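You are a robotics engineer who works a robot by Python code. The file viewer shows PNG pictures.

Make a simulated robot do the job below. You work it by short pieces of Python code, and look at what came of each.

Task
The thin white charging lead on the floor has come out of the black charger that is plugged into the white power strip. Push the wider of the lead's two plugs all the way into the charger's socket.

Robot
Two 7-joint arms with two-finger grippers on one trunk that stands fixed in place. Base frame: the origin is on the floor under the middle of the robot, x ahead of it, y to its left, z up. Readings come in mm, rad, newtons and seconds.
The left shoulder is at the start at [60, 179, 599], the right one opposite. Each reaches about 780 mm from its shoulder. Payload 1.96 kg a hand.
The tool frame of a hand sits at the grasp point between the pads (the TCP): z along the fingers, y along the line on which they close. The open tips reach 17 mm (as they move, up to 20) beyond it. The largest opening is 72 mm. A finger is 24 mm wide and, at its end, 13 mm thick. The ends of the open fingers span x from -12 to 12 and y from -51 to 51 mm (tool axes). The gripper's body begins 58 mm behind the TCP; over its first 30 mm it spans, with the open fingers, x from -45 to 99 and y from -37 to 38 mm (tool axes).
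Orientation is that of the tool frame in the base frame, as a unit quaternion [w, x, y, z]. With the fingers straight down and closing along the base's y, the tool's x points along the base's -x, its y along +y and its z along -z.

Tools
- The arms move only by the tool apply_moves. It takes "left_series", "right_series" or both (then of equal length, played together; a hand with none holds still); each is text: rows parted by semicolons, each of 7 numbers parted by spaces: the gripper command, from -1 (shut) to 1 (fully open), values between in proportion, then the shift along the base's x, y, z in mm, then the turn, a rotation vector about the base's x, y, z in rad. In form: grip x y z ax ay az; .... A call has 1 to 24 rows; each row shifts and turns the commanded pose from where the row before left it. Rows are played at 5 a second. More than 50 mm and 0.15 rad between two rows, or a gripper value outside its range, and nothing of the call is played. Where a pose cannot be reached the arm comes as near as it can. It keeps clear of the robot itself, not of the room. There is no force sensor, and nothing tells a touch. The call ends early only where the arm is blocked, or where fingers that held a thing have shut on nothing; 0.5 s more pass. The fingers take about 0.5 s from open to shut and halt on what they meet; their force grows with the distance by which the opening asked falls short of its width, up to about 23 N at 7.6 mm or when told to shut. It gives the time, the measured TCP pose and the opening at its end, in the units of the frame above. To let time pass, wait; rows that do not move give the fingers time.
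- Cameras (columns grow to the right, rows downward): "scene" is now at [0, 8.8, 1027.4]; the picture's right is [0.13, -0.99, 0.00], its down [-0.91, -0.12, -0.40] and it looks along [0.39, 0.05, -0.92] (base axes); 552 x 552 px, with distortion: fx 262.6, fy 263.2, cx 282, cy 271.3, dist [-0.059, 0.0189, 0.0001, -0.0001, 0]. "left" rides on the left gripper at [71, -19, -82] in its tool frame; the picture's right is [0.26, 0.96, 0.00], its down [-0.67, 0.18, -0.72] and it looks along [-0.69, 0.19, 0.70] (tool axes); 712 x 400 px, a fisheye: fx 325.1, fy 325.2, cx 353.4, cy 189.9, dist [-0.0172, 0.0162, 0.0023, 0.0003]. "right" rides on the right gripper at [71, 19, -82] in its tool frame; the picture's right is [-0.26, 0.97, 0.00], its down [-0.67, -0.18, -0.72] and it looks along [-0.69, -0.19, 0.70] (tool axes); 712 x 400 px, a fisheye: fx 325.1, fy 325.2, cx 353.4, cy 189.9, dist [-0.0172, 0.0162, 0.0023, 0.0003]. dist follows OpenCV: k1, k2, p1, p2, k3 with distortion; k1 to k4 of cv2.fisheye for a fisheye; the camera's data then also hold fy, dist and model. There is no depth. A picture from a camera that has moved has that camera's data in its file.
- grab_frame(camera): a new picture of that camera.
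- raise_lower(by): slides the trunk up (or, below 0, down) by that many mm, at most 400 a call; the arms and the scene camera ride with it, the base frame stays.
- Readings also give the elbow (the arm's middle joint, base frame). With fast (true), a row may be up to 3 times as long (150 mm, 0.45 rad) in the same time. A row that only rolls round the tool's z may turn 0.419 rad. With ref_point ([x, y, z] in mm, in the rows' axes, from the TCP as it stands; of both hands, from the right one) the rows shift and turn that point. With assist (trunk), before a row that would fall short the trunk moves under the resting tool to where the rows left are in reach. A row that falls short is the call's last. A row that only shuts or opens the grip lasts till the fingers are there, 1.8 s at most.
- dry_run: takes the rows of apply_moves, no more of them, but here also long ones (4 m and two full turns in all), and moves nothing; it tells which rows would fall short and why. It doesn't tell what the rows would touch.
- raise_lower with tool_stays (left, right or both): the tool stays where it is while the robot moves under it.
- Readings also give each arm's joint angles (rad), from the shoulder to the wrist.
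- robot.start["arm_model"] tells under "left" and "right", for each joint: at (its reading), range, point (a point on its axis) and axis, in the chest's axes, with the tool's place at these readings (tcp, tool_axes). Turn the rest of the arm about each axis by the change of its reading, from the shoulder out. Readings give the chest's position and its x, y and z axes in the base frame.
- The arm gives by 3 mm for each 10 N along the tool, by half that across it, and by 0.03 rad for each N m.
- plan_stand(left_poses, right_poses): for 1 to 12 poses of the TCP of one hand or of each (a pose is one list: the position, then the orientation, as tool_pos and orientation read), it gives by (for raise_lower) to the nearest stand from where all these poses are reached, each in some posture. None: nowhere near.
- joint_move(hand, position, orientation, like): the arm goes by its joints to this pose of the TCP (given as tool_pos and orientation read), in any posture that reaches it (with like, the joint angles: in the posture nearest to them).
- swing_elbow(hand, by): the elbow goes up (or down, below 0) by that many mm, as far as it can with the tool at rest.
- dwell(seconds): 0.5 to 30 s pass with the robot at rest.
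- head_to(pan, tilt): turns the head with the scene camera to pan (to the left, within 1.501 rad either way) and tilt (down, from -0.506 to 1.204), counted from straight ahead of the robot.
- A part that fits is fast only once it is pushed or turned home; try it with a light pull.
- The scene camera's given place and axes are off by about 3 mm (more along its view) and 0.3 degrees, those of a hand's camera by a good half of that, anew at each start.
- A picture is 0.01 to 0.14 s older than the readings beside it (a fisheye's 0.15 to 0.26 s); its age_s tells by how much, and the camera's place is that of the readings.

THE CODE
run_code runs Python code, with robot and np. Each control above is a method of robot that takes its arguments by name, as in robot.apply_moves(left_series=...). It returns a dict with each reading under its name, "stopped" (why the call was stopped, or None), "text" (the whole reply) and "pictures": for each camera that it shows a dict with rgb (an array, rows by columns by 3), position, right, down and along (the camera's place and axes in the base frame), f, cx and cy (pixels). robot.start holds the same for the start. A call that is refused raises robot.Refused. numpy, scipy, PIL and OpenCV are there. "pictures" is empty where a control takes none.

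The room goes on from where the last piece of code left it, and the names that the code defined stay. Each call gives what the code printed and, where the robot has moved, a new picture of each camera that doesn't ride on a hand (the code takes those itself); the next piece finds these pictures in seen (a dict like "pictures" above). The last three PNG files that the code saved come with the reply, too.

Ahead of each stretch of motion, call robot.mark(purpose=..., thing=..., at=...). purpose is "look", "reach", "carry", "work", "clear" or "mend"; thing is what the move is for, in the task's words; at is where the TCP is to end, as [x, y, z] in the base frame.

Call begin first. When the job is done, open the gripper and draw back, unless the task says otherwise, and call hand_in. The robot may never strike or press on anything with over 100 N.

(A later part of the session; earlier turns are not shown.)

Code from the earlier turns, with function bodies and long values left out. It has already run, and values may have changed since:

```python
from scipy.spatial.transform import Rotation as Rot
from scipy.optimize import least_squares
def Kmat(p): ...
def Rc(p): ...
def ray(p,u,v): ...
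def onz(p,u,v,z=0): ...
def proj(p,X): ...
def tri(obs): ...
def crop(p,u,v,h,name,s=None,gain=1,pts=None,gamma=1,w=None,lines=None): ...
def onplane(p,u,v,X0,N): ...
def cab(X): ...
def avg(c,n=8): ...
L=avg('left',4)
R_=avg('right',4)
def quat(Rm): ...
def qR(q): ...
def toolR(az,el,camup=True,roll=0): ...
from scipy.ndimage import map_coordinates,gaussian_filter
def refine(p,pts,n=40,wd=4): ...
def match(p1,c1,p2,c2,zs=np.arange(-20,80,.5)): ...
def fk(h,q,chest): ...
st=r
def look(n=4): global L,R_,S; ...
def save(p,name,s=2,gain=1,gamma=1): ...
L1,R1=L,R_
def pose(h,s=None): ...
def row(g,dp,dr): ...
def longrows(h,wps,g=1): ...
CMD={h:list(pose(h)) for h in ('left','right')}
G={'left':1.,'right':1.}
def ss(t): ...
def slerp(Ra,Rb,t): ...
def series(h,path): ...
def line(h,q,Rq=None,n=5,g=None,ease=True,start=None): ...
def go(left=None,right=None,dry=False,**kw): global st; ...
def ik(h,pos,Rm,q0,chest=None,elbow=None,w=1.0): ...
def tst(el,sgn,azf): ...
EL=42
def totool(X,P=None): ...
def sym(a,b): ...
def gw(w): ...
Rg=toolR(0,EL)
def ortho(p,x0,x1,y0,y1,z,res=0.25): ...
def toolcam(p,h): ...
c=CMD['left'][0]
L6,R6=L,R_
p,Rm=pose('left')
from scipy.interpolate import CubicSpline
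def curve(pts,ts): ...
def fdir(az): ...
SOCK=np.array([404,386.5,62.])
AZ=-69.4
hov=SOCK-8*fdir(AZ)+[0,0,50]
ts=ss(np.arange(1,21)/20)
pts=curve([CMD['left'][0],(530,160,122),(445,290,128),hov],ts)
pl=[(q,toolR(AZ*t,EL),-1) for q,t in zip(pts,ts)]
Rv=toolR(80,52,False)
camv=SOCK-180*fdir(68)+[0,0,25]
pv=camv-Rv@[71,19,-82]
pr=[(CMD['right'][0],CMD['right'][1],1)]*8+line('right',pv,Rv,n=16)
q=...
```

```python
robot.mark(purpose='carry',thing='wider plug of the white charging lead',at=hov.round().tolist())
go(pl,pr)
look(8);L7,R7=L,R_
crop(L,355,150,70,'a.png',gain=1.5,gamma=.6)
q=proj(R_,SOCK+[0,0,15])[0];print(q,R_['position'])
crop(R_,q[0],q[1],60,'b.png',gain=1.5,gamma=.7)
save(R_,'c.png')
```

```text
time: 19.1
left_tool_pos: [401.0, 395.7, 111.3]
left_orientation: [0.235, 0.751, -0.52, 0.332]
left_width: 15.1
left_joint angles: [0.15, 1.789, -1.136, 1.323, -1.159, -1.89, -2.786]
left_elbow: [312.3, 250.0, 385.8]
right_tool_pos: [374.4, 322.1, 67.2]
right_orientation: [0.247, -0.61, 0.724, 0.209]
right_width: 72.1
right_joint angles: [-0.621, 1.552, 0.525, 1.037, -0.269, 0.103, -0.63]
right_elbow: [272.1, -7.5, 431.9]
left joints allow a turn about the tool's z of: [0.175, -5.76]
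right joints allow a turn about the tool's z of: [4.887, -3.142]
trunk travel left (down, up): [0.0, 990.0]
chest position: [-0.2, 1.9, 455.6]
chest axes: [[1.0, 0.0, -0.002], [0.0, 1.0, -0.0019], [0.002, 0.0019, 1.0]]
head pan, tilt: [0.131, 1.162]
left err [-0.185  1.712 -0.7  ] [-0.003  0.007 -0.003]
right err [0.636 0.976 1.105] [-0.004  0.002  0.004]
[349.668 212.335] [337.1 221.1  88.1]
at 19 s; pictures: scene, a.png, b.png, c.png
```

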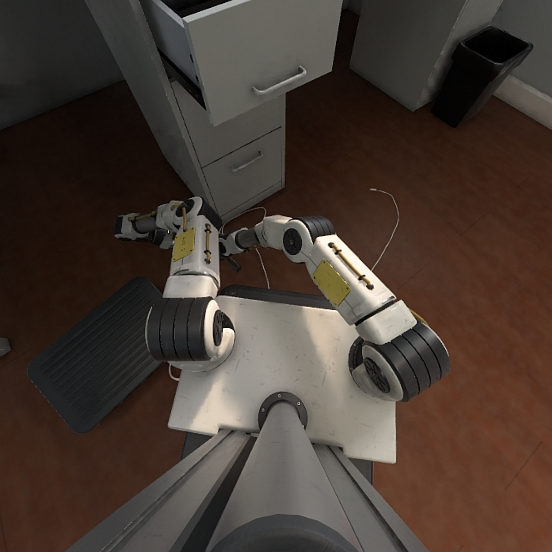

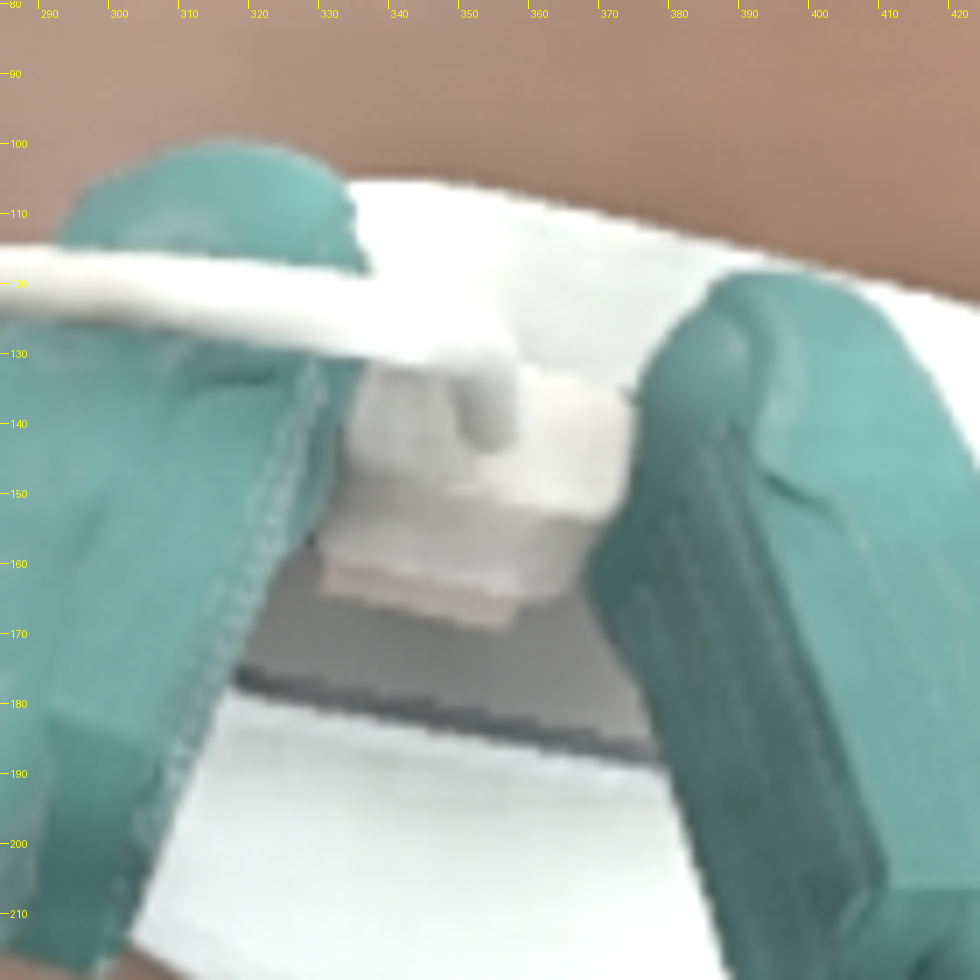

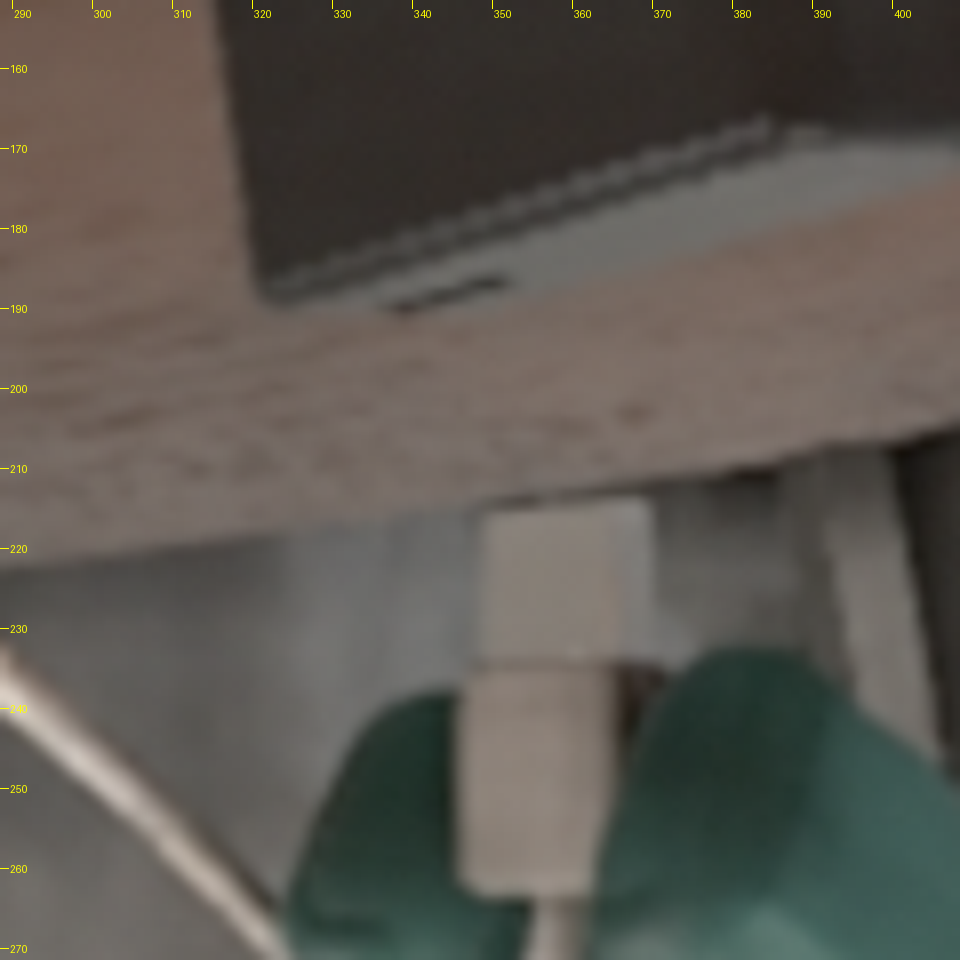

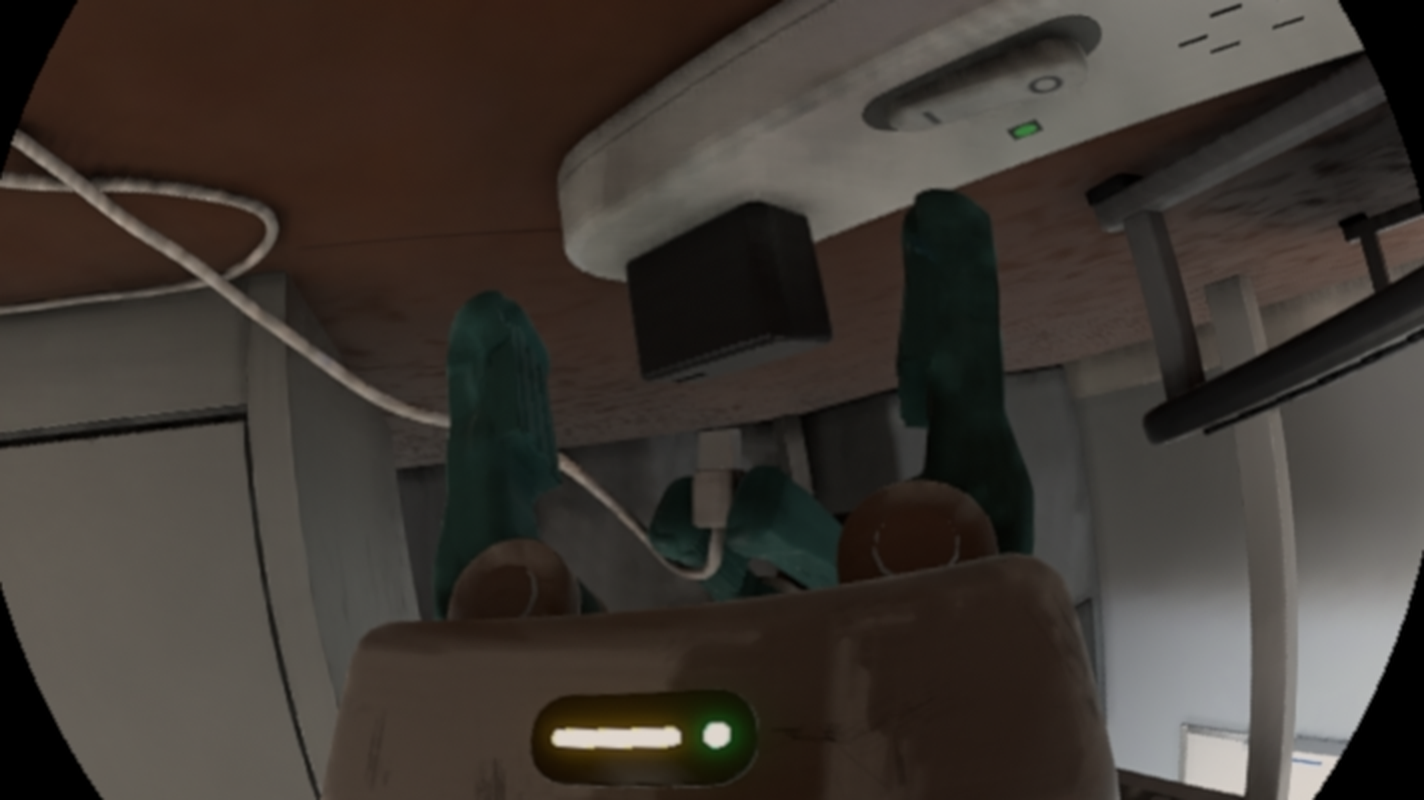

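```python
look(16);L7,R7=L,R_
crop(L,352,150,30,'a.png',gain=1.5,gamma=.9)
crop(R_,358,238,30,'b.png',gain=2.6,gamma=1.2)
crop(R_,366,148,55,'c.png',gain=2.5,gamma=.7)
```

```text
at 19 s; pictures: a.png, b.png, c.png
```

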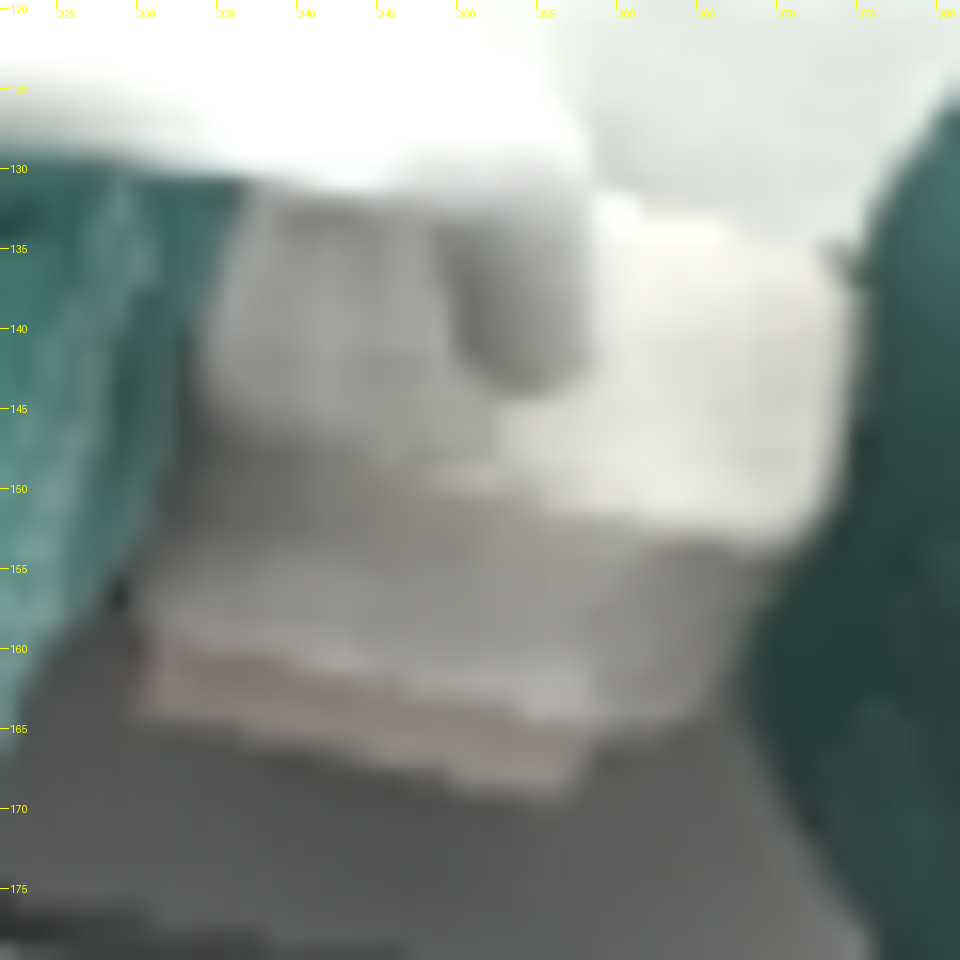

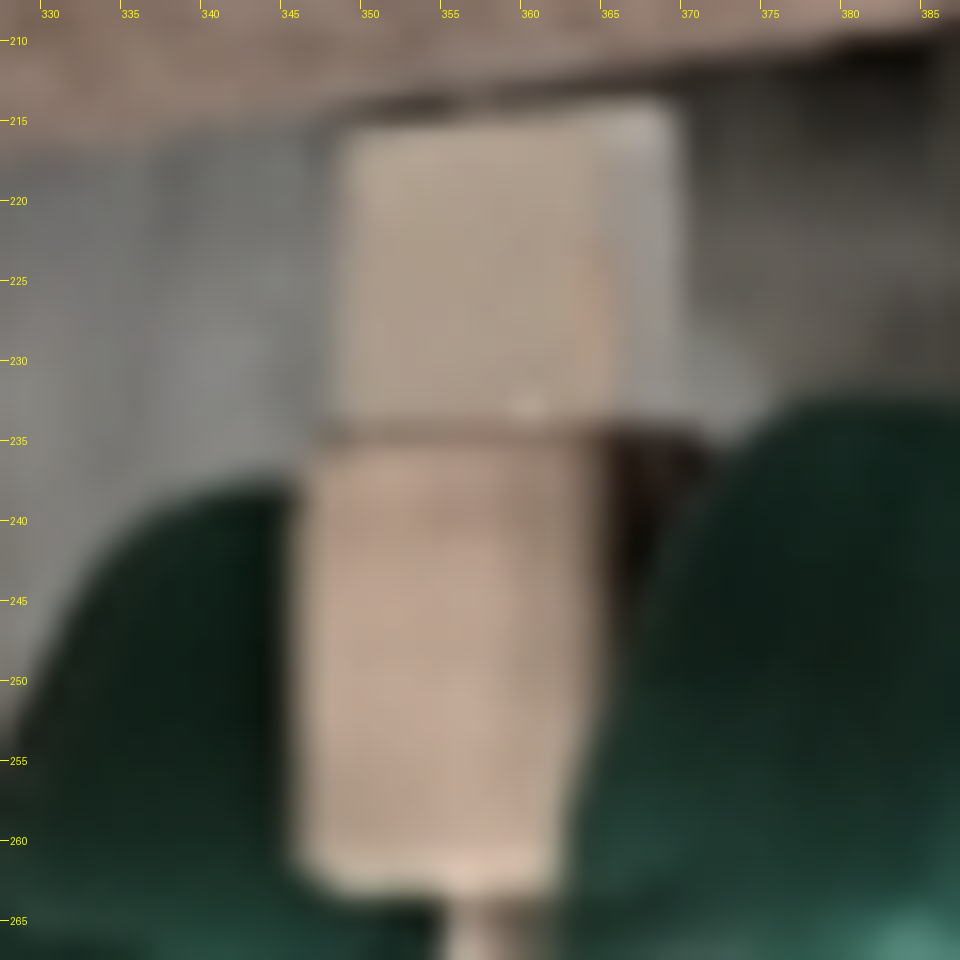

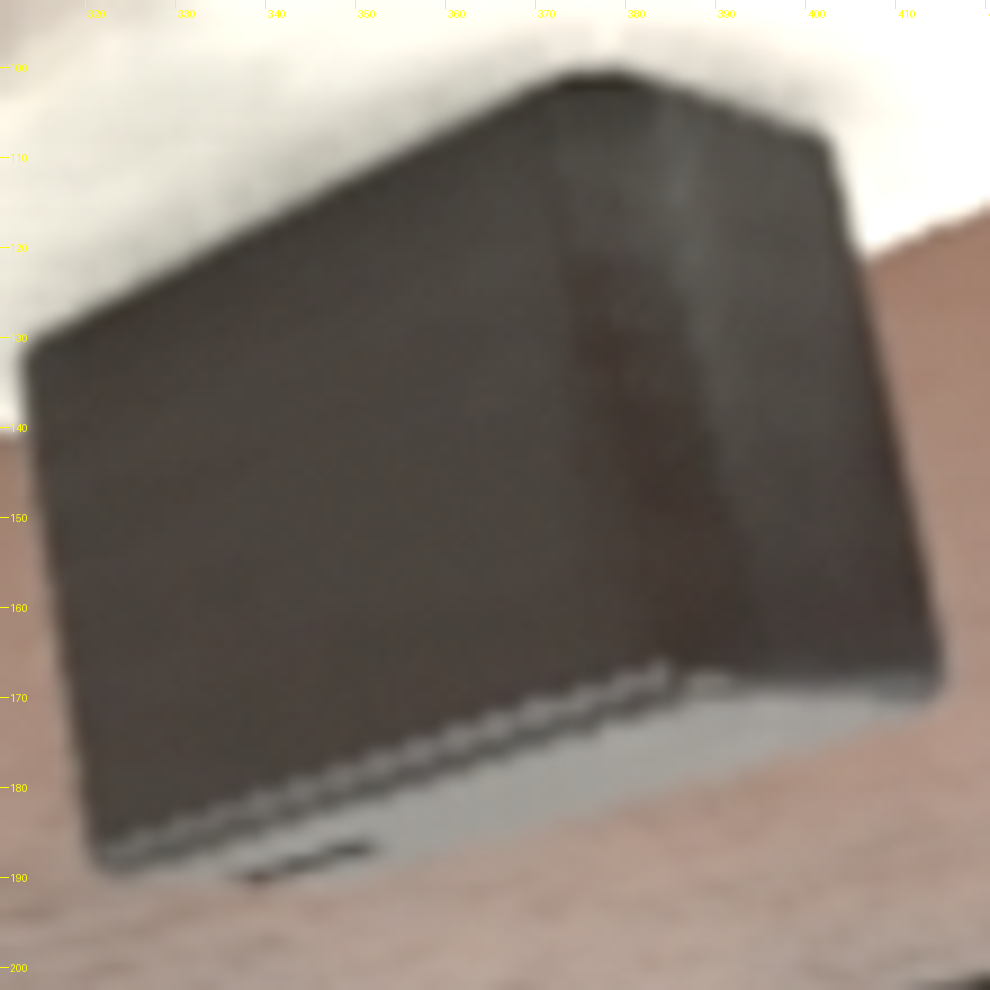

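```python
crop(L1,397,143,18,'a.png',gain=4,gamma=.6)
crop(R7,338,186,12,'b.png',gain=3,gamma=1,w=24)
print(L1['rgb'][141:158,391:404].mean(2).round().astype(int))
```

```text
[[36 37 37 36 38 37 37 38 38 38 37 37 37]
 [37 37 37 37 37 38 38 36 36 37 38 37 37]
 [37 37 37 35 28 28 28 26 27 33 38 37 37]
 [37 37 36 28 10  5  6  6  8 25 38 38 36]
 [36 37 37 29  9  3  3  3  4 24 38 37 36]
 [36 36 37 30  9  3  2  1  5 23 38 37 37]
 [36 37 38 30  6  0  0  1  5 23 38 37 37]
 [37 38 38 30  6  0  0  1  5 23 38 37 37]
 [37 37 38 30  6  1  0  0  5 23 38 37 36]
 [37 37 38 31  7  0  0  0  4 22 38 38 37]
 [36 38 39 31  8  1  0  1  4 22 38 38 36]
 [37 37 37 31  8  2  1  1  5 22 37 37 36]
 [37 36 37 31 13  8  9  8 10 24 36 36 36]
 [36 36 36 33 22 24 26 23 23 30 38 36 36]
 [36 37 38 36 36 46 48 41 40 48 55 49 50]
 [49 54 54 51 51 59 61 56 54 60 64 58 60]
 [64 71 71 66 66 67 67 67 66 66 66 65 64]]
at 19 s; pictures: a.png, b.png
```

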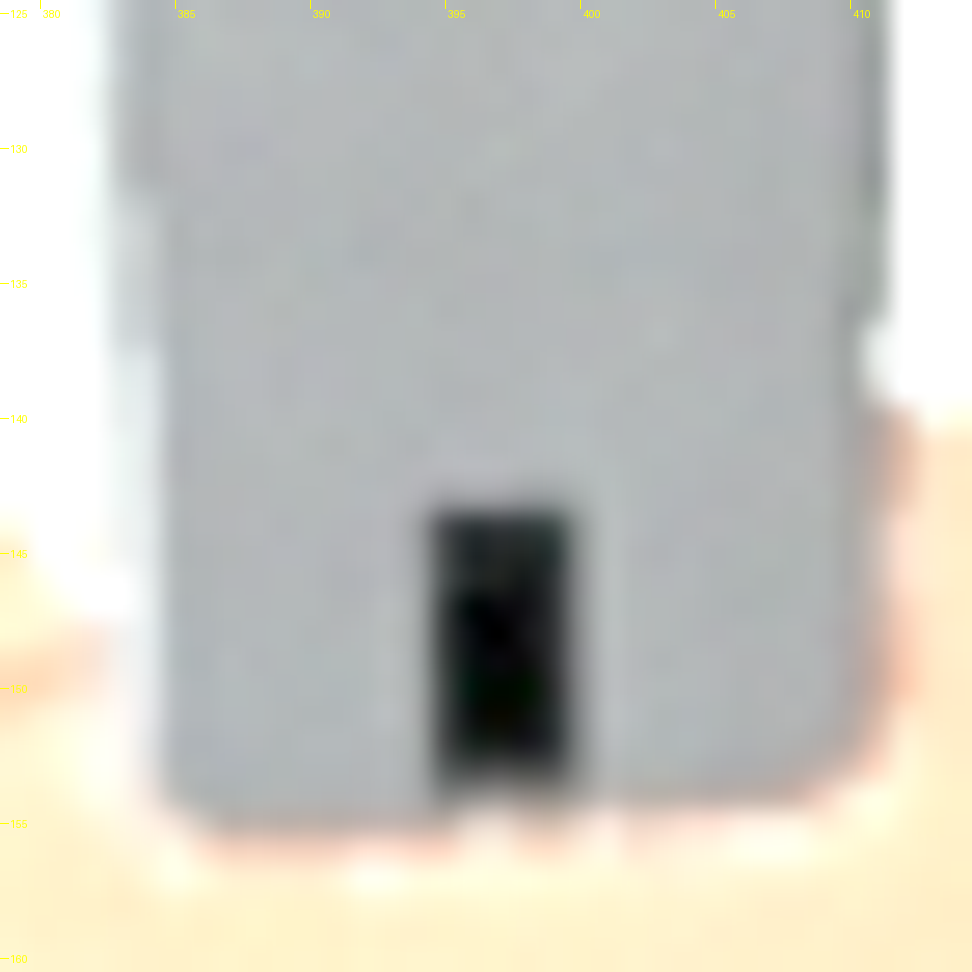

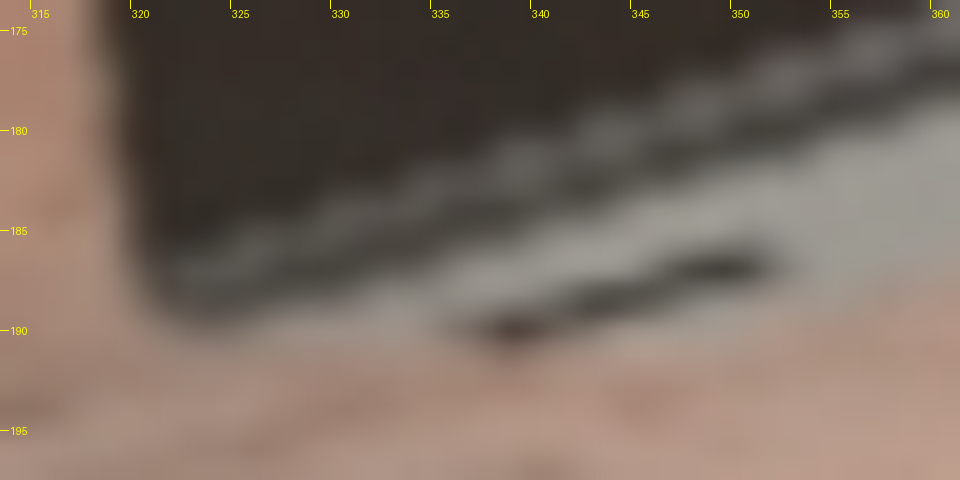

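```python
def edge(p,a,b,n=6,wd=2.5,ch=None):
    g=p['rgb'].astype(float);g=g.mean(2) if ch is None else g@np.array(ch,float)
    a=np.array(a,float);b=np.array(b,float);T=(b-a)/np.linalg.norm(b-a);N=np.array([-T[1],T[0]]);out=[]
    k=np.linspace(-wd,wd,41);hl=np.linalg.norm(b-a)/n/2
    for t in (np.arange(n)+.5)/n:
        c=a+(b-a)*t
        v=np.mean([map_coordinates(g,[c[1]+s*T[1]+k*N[1],c[0]+s*T[0]+k*N[0]],order=1) for s in np.linspace(-hl,hl,7)],0)
        d=np.gradient(v)*np.sign(v[-4:].mean()-v[:4].mean());d=np.clip(d-d.max()*.3,0,None)
        out.append(c+N*(k@d)/d.sum())
    return np.array(out)
def ldist(p,X1,X2,pts):
    o=np.array(p['position'],float);N=np.cross(X1-o,X2-o);N/=np.linalg.norm(N)
    return np.array([ray(p,*q)[1]@N*p['f'] for q in pts])
def movecam(p,dt,dr):
    q=dict(p);M=Rot.from_rotvec(dr).as_matrix()@Rc(p);q['position']=p['position']+dt;q['right'],q['down'],q['along']=M.T;return q
def basecam(p,h,P):
    q=toolcam(p,h);M=P[1]@Rc(q);q['position']=P[0]+P[1]@q['position'];q['right'],q['down'],q['along']=M.T;return q
P7=pose('left');Lc=basecam(L7,'left',P7)
E={}
E['tipnear']=edge(L7,(332,164.6),(356,169.6),4,2)
E['botnear']=edge(L6,(333,159.7),(357,165),4,2)
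E['topnear']=edge(L7,(356,151.3),(368,153.4),2,2)
E['topfar']=edge(L6,(361,132),(371,134.2),2,2)
E['R_shl']=edge(R7,(348.8,217),(348.6,232),3,2,ch=[1,0,0])
E['R_shr']=edge(R7,(369.8,215),(370.3,227),3,2)
E['R_bl']=edge(R7,(345.9,239),(345.9,260),5,2)
E['R_tip']=edge(R7,(350,215.5),(368,214),3,1.5)
E['R_top']=edge(R7,(349,263.5),(354,263.5),1,2)
E['R_bot']=edge(R7,(366,234.3),(370,234.3),1,2)
# charger
E['Lch']=edge(L7,(320,179),(377,189.5),6,2.5)
E['C_l']=edge(R7,(313.8,142),(319.5,184),5,2.5)
E['C_r']=edge(R7,(407,124),(414.8,163),5,2.5)
E['C_b1']=edge(R7,(318,128.5),(370,102.5),6,2.5)
E['C_b2']=edge(R7,(383,101),(400,106.7),3,2.5)
E['C_tf']=edge(R7,(360,187.3),(405,175),5,2.5,ch=[1,0,-1])
for k in E: print(k,E[k].round(2).tolist())
F0=np.array([fdir(AZ),fdir(AZ+90),[0,0,1]]).T
def unpack(x):
    return x[:3],F0@Rot.from_rotvec(x[3:6]).as_matrix(),x[6:10],x[10:13],F0@Rot.from_rotvec([0,0,x[13]]).as_matrix(),x[14:19],movecam(R7,x[19:22],x[22:25]),movecam(L1,x[25:28],x[28:31])
def res(x,verbose=False):
    o,M,(Ls,Lb,W,T),so,SM,(hw,e1,e2,H,rr),Rk,Lk=unpack(x)
    Pp=lambda t,l,a:o+M@np.array([t,l,a]);C=lambda t,l,a:so+SM@np.array([t,l,a])
    r={}
    r['tl']=(proj(Lc,Pp(-2.25,6,0))[0]-(330.3,164.2))/.5
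    r['tr']=(proj(Lc,Pp(-2.25,-6,0))[0]-(357.3,169.8))/.5
    r['lead']=(proj(Lc,Pp(0,0,Ls+Lb))[0]-(354.2,140.3))/.5
    r['tipnear']=ldist(Lc,Pp(-2.25,6,0),Pp(-2.25,-6,0),E['tipnear'])/.3
    r['botnear']=ldist(Lc,Pp(-T/2,6,Ls+.7),Pp(-T/2,-6,Ls+.7),E['botnear'])/.3
    r['topnear']=ldist(Lc,Pp(-T/2+.3,6,Ls+Lb-.3),Pp(-T/2+.3,-6,Ls+Lb-.3),E['topnear'])/.7
    r['topfar']=ldist(Lc,Pp(T/2,6,Ls+Lb-.7),Pp(T/2,-6,Ls+Lb-.7),E['topfar'])/.3
    r['topr']=ldist(Lc,Pp(2,-W/2,Ls+Lb-.7),Pp(-2,-W/2,Ls+Lb-.7),[(374.9,141),(374,148)])/.5
    r['shl']=ldist(Rk,Pp(2.25,6,0),Pp(2.25,6,9),E['R_shl'])/.3
    r['shr']=ldist(Rk,Pp(-2.25,-6,0),Pp(-2.25,-6,9),E['R_shr'])/.3
    r['bl']=ldist(Rk,Pp(T/2-x[31],W/2-x[31],12),Pp(T/2-x[31],W/2-x[31],25),E['R_bl'])/.3
    r['Rtip']=ldist(Rk,Pp(2.25,6,0),Pp(2.25,-6,0),E['R_tip'][:2])/.5
    r['Rtop']=ldist(Rk,Pp(T/2-.7,6,Ls+Lb),Pp(T/2-.7,-6,Ls+Lb),E['R_top'])/.4
    r['Rbot']=ldist(Rk,Pp(2,-W/2,Ls),Pp(-2,-W/2,Ls),E['R_bot'])/.4
    r['Rlead']=(proj(Rk,Pp(0,0,Ls+Lb))[0][:1]-358.5)/.7
    r['Lch']=ldist(Lc,C(-hw,5,-1),C(-hw,-20,-1),E['Lch'])/.4
    k=rr*.293
    r['C_l']=ldist(Rk,C(hw-k,e1-k,0),C(hw-k,e1-k,-20),E['C_l'])/.3
    r['C_r']=ldist(Rk,C(-hw+k,-e2+k,0),C(-hw+k,-e2+k,-20),E['C_r'])/.3
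    r['C_b1']=ldist(Rk,C(hw,0,-H),C(hw,-20,-H),E['C_b1'])/.3
    r['C_b2']=ldist(Rk,C(hw,-e2,-H),C(0,-e2,-H),E['C_b2'])/.3
    r['C_tf']=ldist(Rk,C(-hw+1,0,0),C(-hw+1,-20,0),E['C_tf'])/.4
    r['Rs']=(proj(Rk,so)[0]-(344.3,188.3))/.5
    r['L1s']=np.r_[ldist(Lk,C(0,5,0),C(0,-5,0),[(396.9,148.4)]),ldist(Lk,C(2,x[32],0),C(-2,x[32],0),[(397,153.9)]),ldist(Lk,C(2,-x[32],0),C(-2,-x[32],0),[(396.8,143.25)])]/.25
    r['L1a']=ldist(Lk,C(-hw,0,-1),C(-hw,-20,-1),E['L1r'])/.4
    r['L1b']=ldist(Lk,C(hw,0,-H),C(hw,-20,-H),E['L1l'])/.4
    r['L1c']=ldist(Lk,C(5,e1-.3,-.3),C(-5,e1-.3,-.3),E['L1f'])/.4
    r['L1d']=ldist(Lk,C(5,-e2,-H),C(-5,-e2,-H),E['L1n'])/.4
    r['pri']=np.r_[x[19:22]/2.5,x[22:25]/.006,x[25:28]/2.,x[28:31]/.005,(W-15.4)/.5,(x[31]-.4)/.3,(rr-3.5)/1.5,(x[32]-6.2)/.4]
    if verbose:
        for k in r: print(k,r[k].round(1))
    return np.concatenate(list(r.values()))
E['L1r']=edge(L1,(411.7,112),(411.6,136),4,2);E['L1l']=edge(L1,(378.7,95),(381.3,130),4,2);E['L1f']=edge(L1,(387,155.8),(407,154.8),3,2);E['L1n']=edge(L1,(383,88.8),(403,87.8),3,2)
x0=np.r_[SOCK+[0,0,15],0,0,0,12,16,15.4,7.5,SOCK,0,12,8,41,32,3.5,np.zeros(12),.4,6.2]
s=least_squares(res,x0);res(s.x,True);sd=np.sqrt(np.diag(np.linalg.inv(s.jac.T@s.jac)))
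print(s.x);print(sd);print('tilt deg',np.degrees(s.x[3:6]),np.degrees(sd[3:6]),'charger yaw',np.degrees(s.x[13]))
fit7=s.x
o,M,dims,so,SM,cd,Rk,Lk=unpack(s.x);print('tip rel socket',SM.T@(o-so),'tip in tool',totool(o))
```

```text
tipnear [[335.05, 165.0], [341.04, 166.28], [347.02, 167.63], [353.01, 168.93]]
botnear [[336.05, 160.15], [342.04, 161.53], [348.05, 162.8], [354.06, 164.08]]
topnear [[359.02, 151.72], [365.02, 152.76]]
topfar [[363.37, 133.15], [368.34, 134.36]]
R_shl [[349.11, 219.5], [348.84, 224.5], [348.57, 229.5]]
R_shr [[369.89, 217.0], [370.07, 221.0], [370.08, 225.01]]
R_bl [[345.93, 241.1], [345.82, 245.3], [345.87, 249.5], [345.99, 253.7], [346.09, 257.9]]
R_tip [[353.02, 215.5], [359.02, 215.01], [364.99, 214.08]]
R_top [[351.5, 263.5]]
R_bot [[368.0, 234.13]]
Lch [[324.72, 180.01], [334.21, 181.84], [343.72, 183.56], [353.23, 185.26], [362.73, 186.96], [372.24, 188.65]]
C_l [[314.3, 146.21], [315.49, 154.6], [316.68, 163.0], [317.92, 171.38], [319.16, 179.77]]
C_r [[407.63, 127.93], [409.35, 135.7], [411.0, 143.48], [412.73, 151.25], [414.25, 159.05]]
C_b1 [[322.12, 125.91], [330.71, 121.42], [339.32, 116.97], [347.97, 112.61], [356.64, 108.27], [365.31, 103.94]]
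C_b2 [[385.88, 101.8], [391.58, 103.62], [397.19, 105.68]]
C_tf [[364.52, 186.15], [373.53, 183.72], [382.46, 181.02], [391.41, 178.38], [400.38, 175.81]]
tl [-0.1 -0.3]
tr [-0.3 -0.2]
lead [0.2 0.2]
tipnear [-0.2 -0.1  0.2  0.3]
botnear [-0.5 -0.1 -0.1 -0.1]
topnear [0.8 0.4]
topfar [-0.3 -0. ]
topr [ 0.3 -0.1]
shl [-1.1 -0.4  0.3]
shr [0.8 0.2 0.1]
bl [ 0.4  0.5  0.2 -0.4 -0.9]
Rtip [0.  0.3]
Rtop [0.1]
Rbot [-0.4]
Rlead [0.6]
Lch [-0.1  0.2  0.1  0.  -0.1 -0.2]
C_l [ 0.2  0.2  0.   0.  -0. ]
C_r [-0.1  0.1  0.   0.4  0.1]
C_b1 [ 0.2  0.  -0.2 -0.1 -0.2 -0.4]
C_b2 [0.1 0.  0.6]
C_tf [-0.2  0.3  0.  -0.1 -0. ]
Rs [ 0.6 -0.2]
L1s [-1.5 -0.4 -0.1]
L1a [-0.3 -0.1  0.4  0.9]
L1b [-0.5  1.1  0.1  0.8]
L1c [ 1.1 -0.4  0.1]
L1d [ 0.1 -0.4  0.1]
pri [-0.2 -1.5  0.2 -0.2  0.3 -0.5  0.6 -0.2  0.3 -0.7 -0.7  0.  -0.5  0.6 -0.1 -0.3]
[401.354 389.578  79.393  -0.081   0.174  -0.03   11.067  16.051  15.174   7.652 406.194 386.272  62.797   0.005  12.91    7.992  42.19   34.982
   3.334  -0.438  -3.767   0.421  -0.001   0.002  -0.003   1.204  -0.348   0.591  -0.003  -0.004   0.      0.59    6.067]
[0.207 0.27  1.55  0.008 0.008 0.013 0.274 0.324 0.317 0.181 0.339 0.306 1.59  0.006 0.168 0.282 0.409 0.351 0.632 0.981 1.389 1.616 0.005 0.004
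 0.005 1.392 1.236 1.632 0.004 0.004 0.004 0.147 0.183]
tilt deg [-4.615  9.952 -1.74 ] [0.484 0.448 0.72 ] charger yaw 0.26825990839070146
tip rel socket [-4.813 -3.345 16.596] tip in tool [-19.801   1.558  25.713]
at 19 s; pictures: none, as the robot has not moved
```

```python
TIP=totool(o,P7);MP=P7[1].T@M
dR=SM@M.T
c,Rm=CMD['left']
tip0=c+Rm@TIP;tip1=tip0+(so+[0,0,3.5]-o)
def tippath(tip1,dR,n):
    c,Rm=CMD['left'];tip0=c+Rm@TIP;out=[]
    for t in ss(np.arange(1,n+1)/n):
        Rq=slerp(Rm,dR@Rm,t);out.append((tip0+(tip1-tip0)*t-Rq@TIP,Rq,G['left']))
    return out
pl=tippath(tip1,dR,7);print(pl[-1])
go(pl+[(pl[-1][0]-[0,0,k],pl[-1][1],-1) for k in (5,10,15,20)],dry=True)
for cc in [(-45,37,-58),(-45,-37,-58),(-45,37,-88),(-45,-37,-88)]: print(pl[-1][0]-[0,0,16]+pl[-1][1]@np.array(cc))
```

```text
(array([401.463, 394.77 ,  97.423]), array([[ 0.146, -0.918,  0.369],
       [-0.513, -0.39 , -0.765],
       [ 0.846, -0.077, -0.528]]), -1)
left_series 11 5.0 0.04142313363327309
every row is in reach
[339.501 447.801  71.102]
[407.412 476.633  76.831]
[328.423 470.749  86.934]
[396.334 499.581  92.663]
at 19 s; pictures: scene
```

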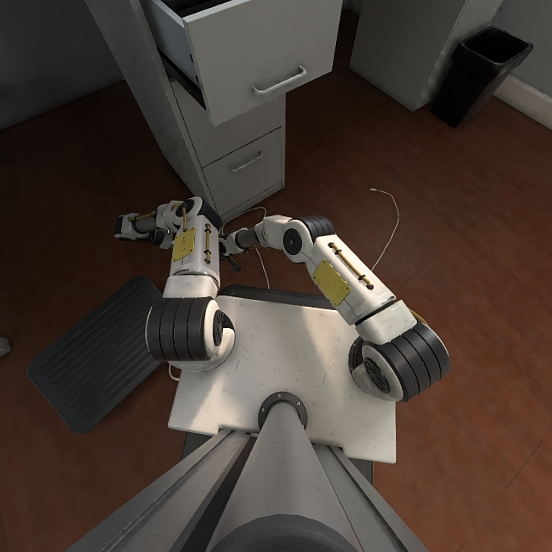

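```python
robot.mark(purpose='carry',thing='wider plug of the white charging lead',at=pl[-1][0].round().tolist())
go(pl)
look(12);L8,R8=L,R_
crop(L,348,165,35,'a.png',gain=1.8,gamma=.7)
crop(R_,350,208,42,'b.png',gain=2.4,gamma=1)
```

```text
time: 20.8
left_tool_pos: [402.4, 394.3, 96.9]
left_orientation: [0.239, 0.721, -0.497, 0.419]
left_width: 15.1
left_joint angles: [0.319, 1.751, -0.946, 1.211, -1.225, -1.864, -2.864]
left_elbow: [297.9, 285.8, 386.2]
right_tool_pos: [374.5, 322.1, 67.0]
right_orientation: [0.247, -0.61, 0.724, 0.208]
right_width: 72.1
right_joint angles: [-0.621, 1.546, 0.524, 1.042, -0.269, 0.101, -0.628]
right_elbow: [272.1, -7.5, 431.9]
left joints allow a turn about the tool's z of: [0.175, -5.76]
trunk travel left (down, up): [0.0, 990.0]
chest position: [1.0, 0.2, 454.6]
chest axes: [[1.0, 0.0, -0.0019], [0.0, 1.0, -0.002], [0.0019, 0.002, 1.0]]
head pan, tilt: [0.131, 1.162]
left err [ 0.937 -0.47  -0.523] [0.005 0.008 0.002]
at 21 s; pictures: scene, a.png, b.png
```

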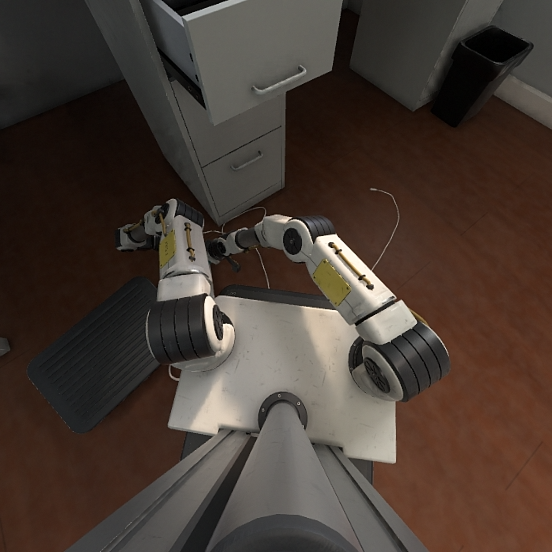

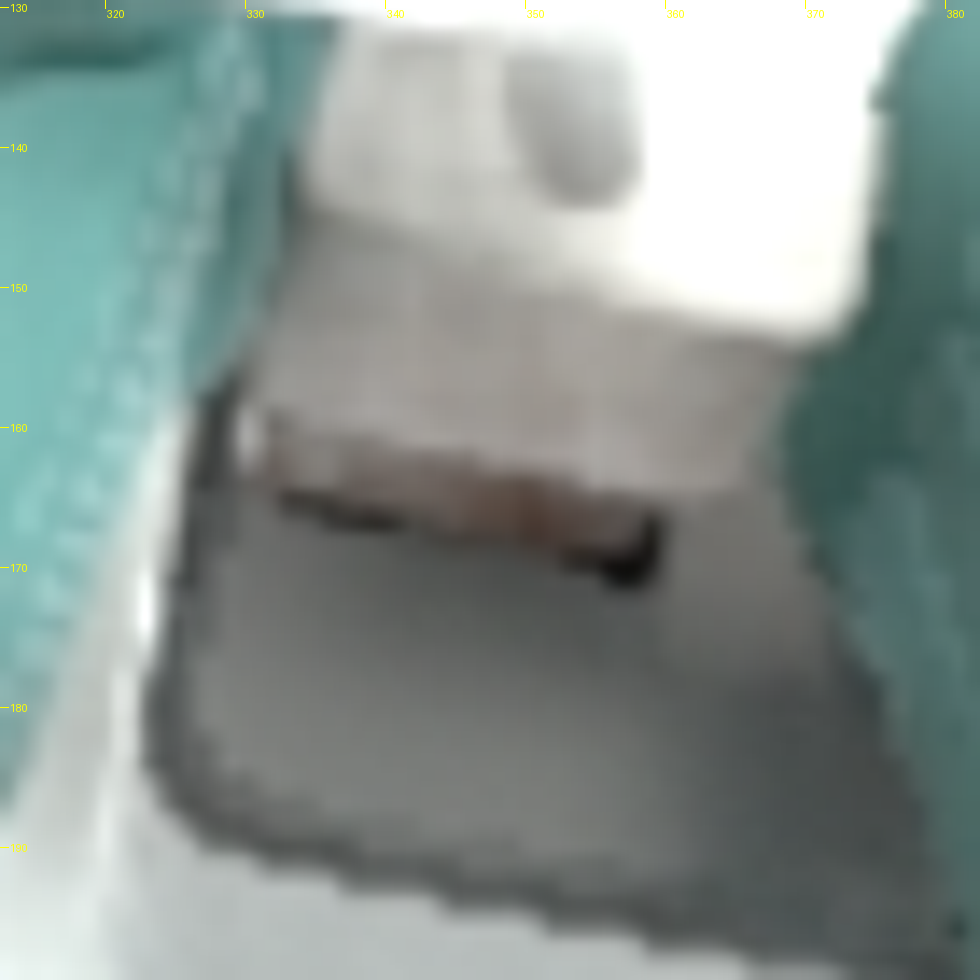

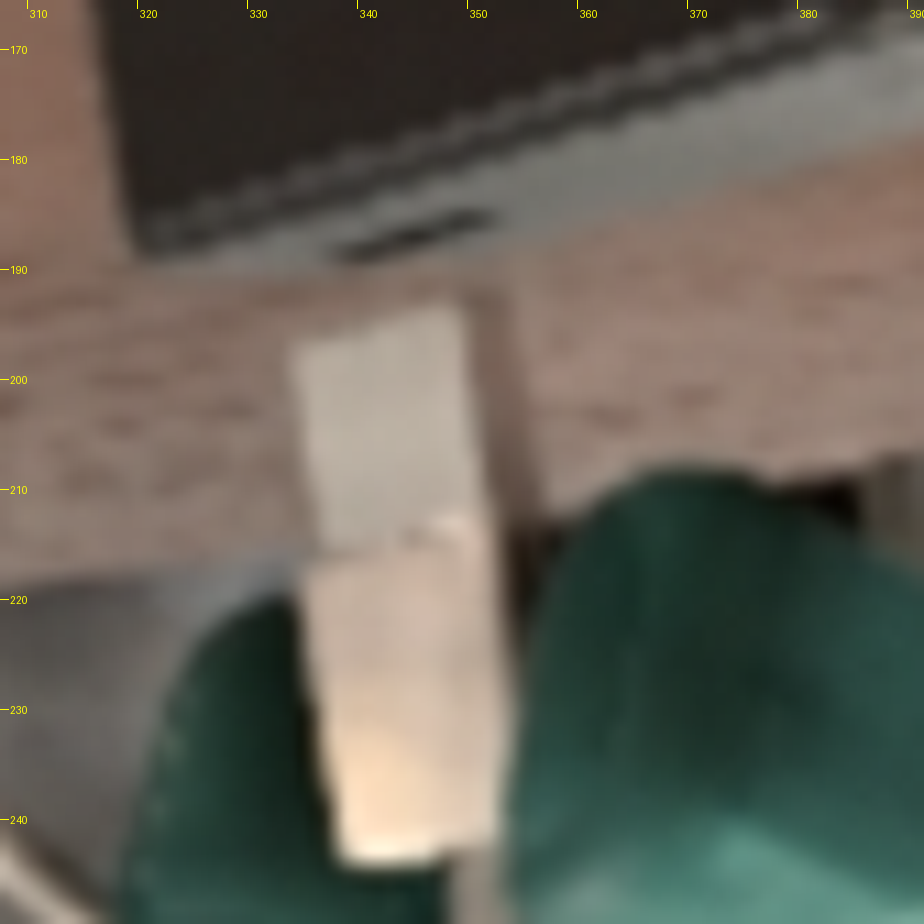

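```python
Lt=toolcam(L8,'left')
def inplug(uv,a): return MP.T@(onplane(Lt,*uv,TIP+MP[:,2]*a,MP[:,2])-TIP)
for uv in [(332,165.6),(359,171.7)]: print(inplug(uv,-3.6))
for uv in [(330.3,164.2),(357.3,169.8)]: print(inplug(uv,0))
e=edge(L8,(329,190.7),(372,199),6,2.5);ee=np.array([inplug(q,-4.6) for q in e]);print(ee,np.degrees(np.polyfit(ee[:,1],ee[:,0],1)[0]))
e=edge(L8,(326,161),(323,179),3,2);print(np.array([inplug(q,-4.3) for q in e]))
a=edge(R8,(334.7,218),(338,242),5,2);b=edge(R8,(334.3,198),(336.7,214),3,2);c=edge(R8,(313.2,142),(319,183),5,2.5);d=edge(R8,(406.5,124),(414.3,162),5,2.5)
for e in (a,b,c,d): print(np.degrees(np.polyfit(e[:,1],e[:,0],1)[0]),e[0])
q=proj(Rk,[so+SM@[3.3,7,16],so+SM@[3.3,7,29]]);print(q,np.degrees(np.polyfit(q[:,1],q[:,0],1)[0]))
print(proj(Rk,[so,so+[0,0,3.6],so+SM@[2.25,6,3.6],so+SM@[2.25,-6,3.6],so+SM@[-2.25,-6,3.6]]))
```

```text
[-1.687  5.011 -3.6  ]
[-1.886 -7.396 -3.6  ]
[-2.31   5.975  0.   ]
[-2.28  -6.072 -0.   ]
[[-12.985   2.52   -4.6  ]
 [-13.079  -0.705  -4.6  ]
 [-13.086  -3.94   -4.6  ]
 [-13.066  -7.189  -4.6  ]
 [-13.047 -10.455  -4.6  ]
 [-13.009 -13.743  -4.6  ]] -5.431368226501789e-05
[[-1.363  8.036 -4.3  ]
 [-4.19   7.929 -4.3  ]
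 [-6.986  7.816 -4.3  ]]
9.14483053542618 [334.932 220.413]
9.03170092030278 [334.527 200.693]
7.331939079975807 [313.538 146.134]
12.1238915224995 [407.439 127.767]
[[336.497 218.327]
 [340.192 240.831]] 9.407123503493692
[[344.619 188.2  ]
 [345.64  194.416]
 [335.557 196.597]
 [350.525 192.336]
 [355.995 192.174]]
at 21 s; pictures: none, as the robot has not moved
```

```python
tg=CMD['left'][0]+SM@[0.4,-1.2,-3.1]
robot.mark(purpose='work',thing="wider plug into the charger's socket",at=(tg-[0,0,12]).round().tolist())
go(line('left',tg,n=3))
def views():
    look(8)
    crop(L,348,165,35,'a.png',gain=1.8,gamma=.7)
    crop(R_,350,203,42,'b.png',gain=2.4,gamma=1)
    e=edge(L,(329,191.7),(372,200),6,4);print(e.round(1).tolist())
views();L9,R9=L,R_
```

```text
time: 21.8
left_tool_pos: [400.7, 395.3, 93.9]
left_orientation: [0.24, 0.72, -0.499, 0.418]
left_width: 15.1
left_joint angles: [0.318, 1.758, -0.944, 1.215, -1.223, -1.861, -2.869]
left_elbow: [301.2, 288.8, 384.9]
right_tool_pos: [374.5, 322.1, 67.0]
right_orientation: [0.247, -0.61, 0.724, 0.208]
right_width: 72.1
right_joint angles: [-0.621, 1.546, 0.524, 1.042, -0.269, 0.101, -0.628]
right_elbow: [272.1, -7.5, 431.9]
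left joints allow a turn about the tool's z of: [0.175, -5.76]
trunk travel left (down, up): [0.0, 990.0]
chest position: [1.0, 0.2, 454.6]
chest axes: [[1.0, 0.0, -0.0019], [0.0, 1.0, -0.002], [0.0019, 0.002, 1.0]]
head pan, tilt: [0.131, 1.162]
left err [ 0.216  1.331 -0.423] [ 0.006  0.009 -0.003]
[[332.8, 191.4], [339.9, 192.8], [347.1, 194.4], [354.2, 195.8], [361.4, 197.2], [368.6, 198.5]]
at 22 s; pictures: scene, a.png, b.png
```

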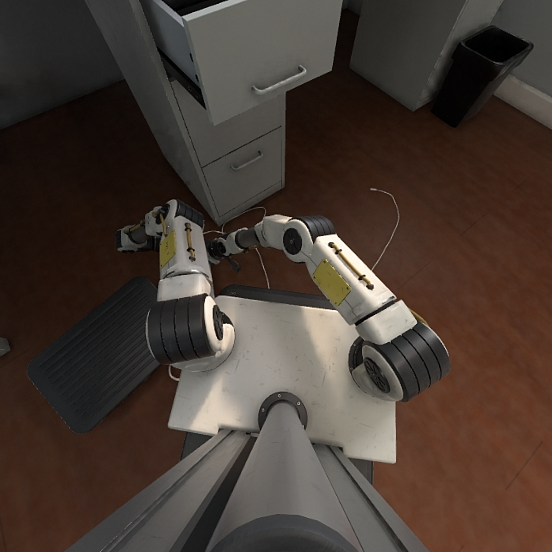

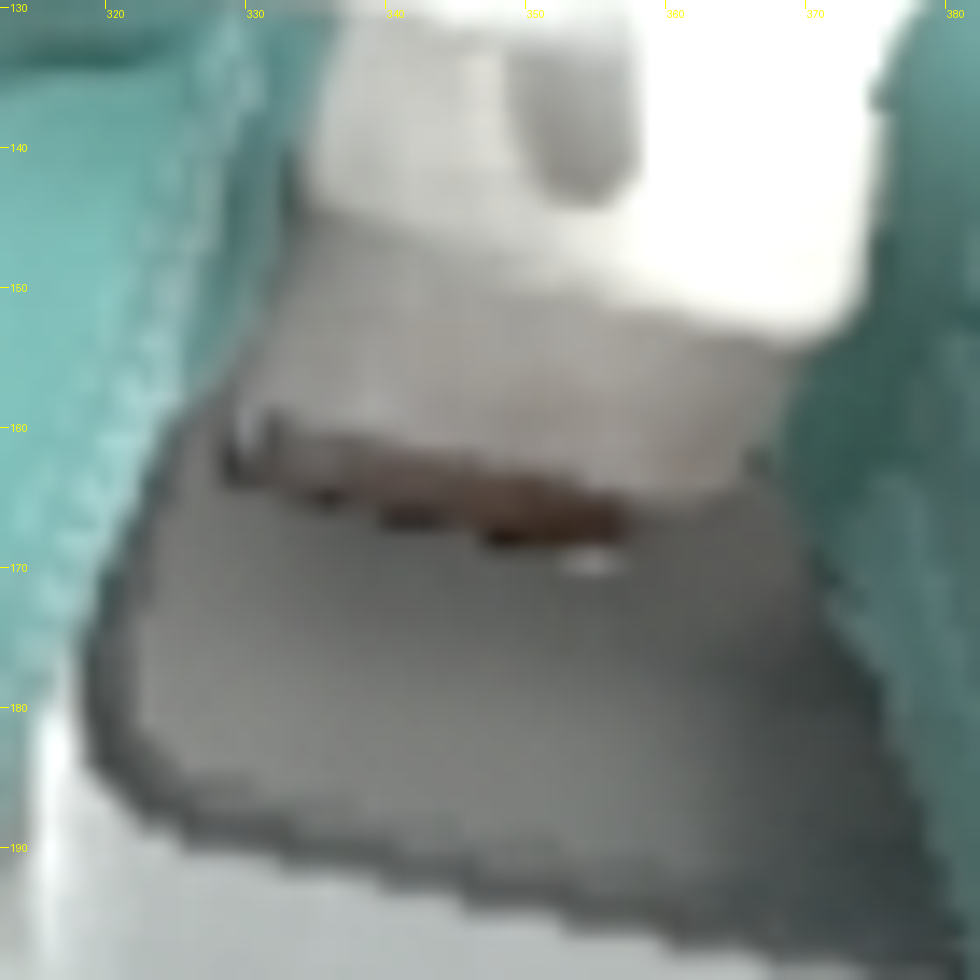

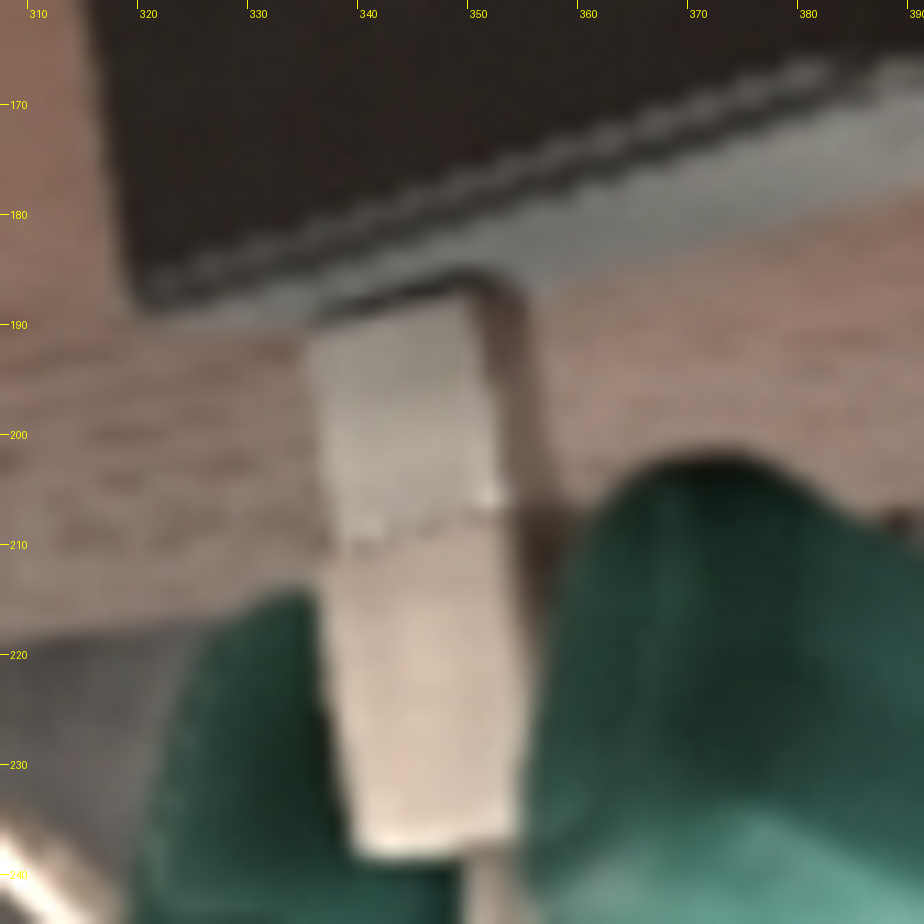

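```python
c,Rm=CMD['left'];Z0=c[2]
go([(c+SM@np.array(d),Rm,-1) for d in [(.15,.35,-.4),(.15,.35,-1.2),(.15,.35,-2.4),(.15,.35,-3.7),(.15,.35,-5)]])
views();L10,R10=L,R_
```

```text
time: 23.1
left_tool_pos: [400.3, 393.6, 89.4]
left_orientation: [0.24, 0.72, -0.499, 0.418]
left_width: 15.1
left_joint angles: [0.325, 1.768, -0.939, 1.196, -1.22, -1.852, -2.866]
left_elbow: [297.3, 287.5, 380.2]
right_tool_pos: [374.5, 322.1, 67.0]
right_orientation: [0.247, -0.61, 0.724, 0.208]
right_width: 72.1
right_joint angles: [-0.621, 1.546, 0.524, 1.042, -0.269, 0.101, -0.628]
right_elbow: [272.1, -7.5, 431.9]
left joints allow a turn about the tool's z of: [0.175, -5.76]
trunk travel left (down, up): [0.0, 990.0]
chest position: [1.0, 0.2, 454.6]
chest axes: [[1.0, 0.0, -0.0019], [0.0, 1.0, -0.002], [0.0019, 0.002, 1.0]]
head pan, tilt: [0.131, 1.162]
left err [-0.564 -0.353  0.077] [ 0.006  0.009 -0.003]
[[333.1, 189.8], [340.2, 191.4], [347.4, 192.8], [354.5, 194.2], [361.7, 195.8], [368.8, 197.1]]
at 23 s; pictures: scene, a.png, b.png
```

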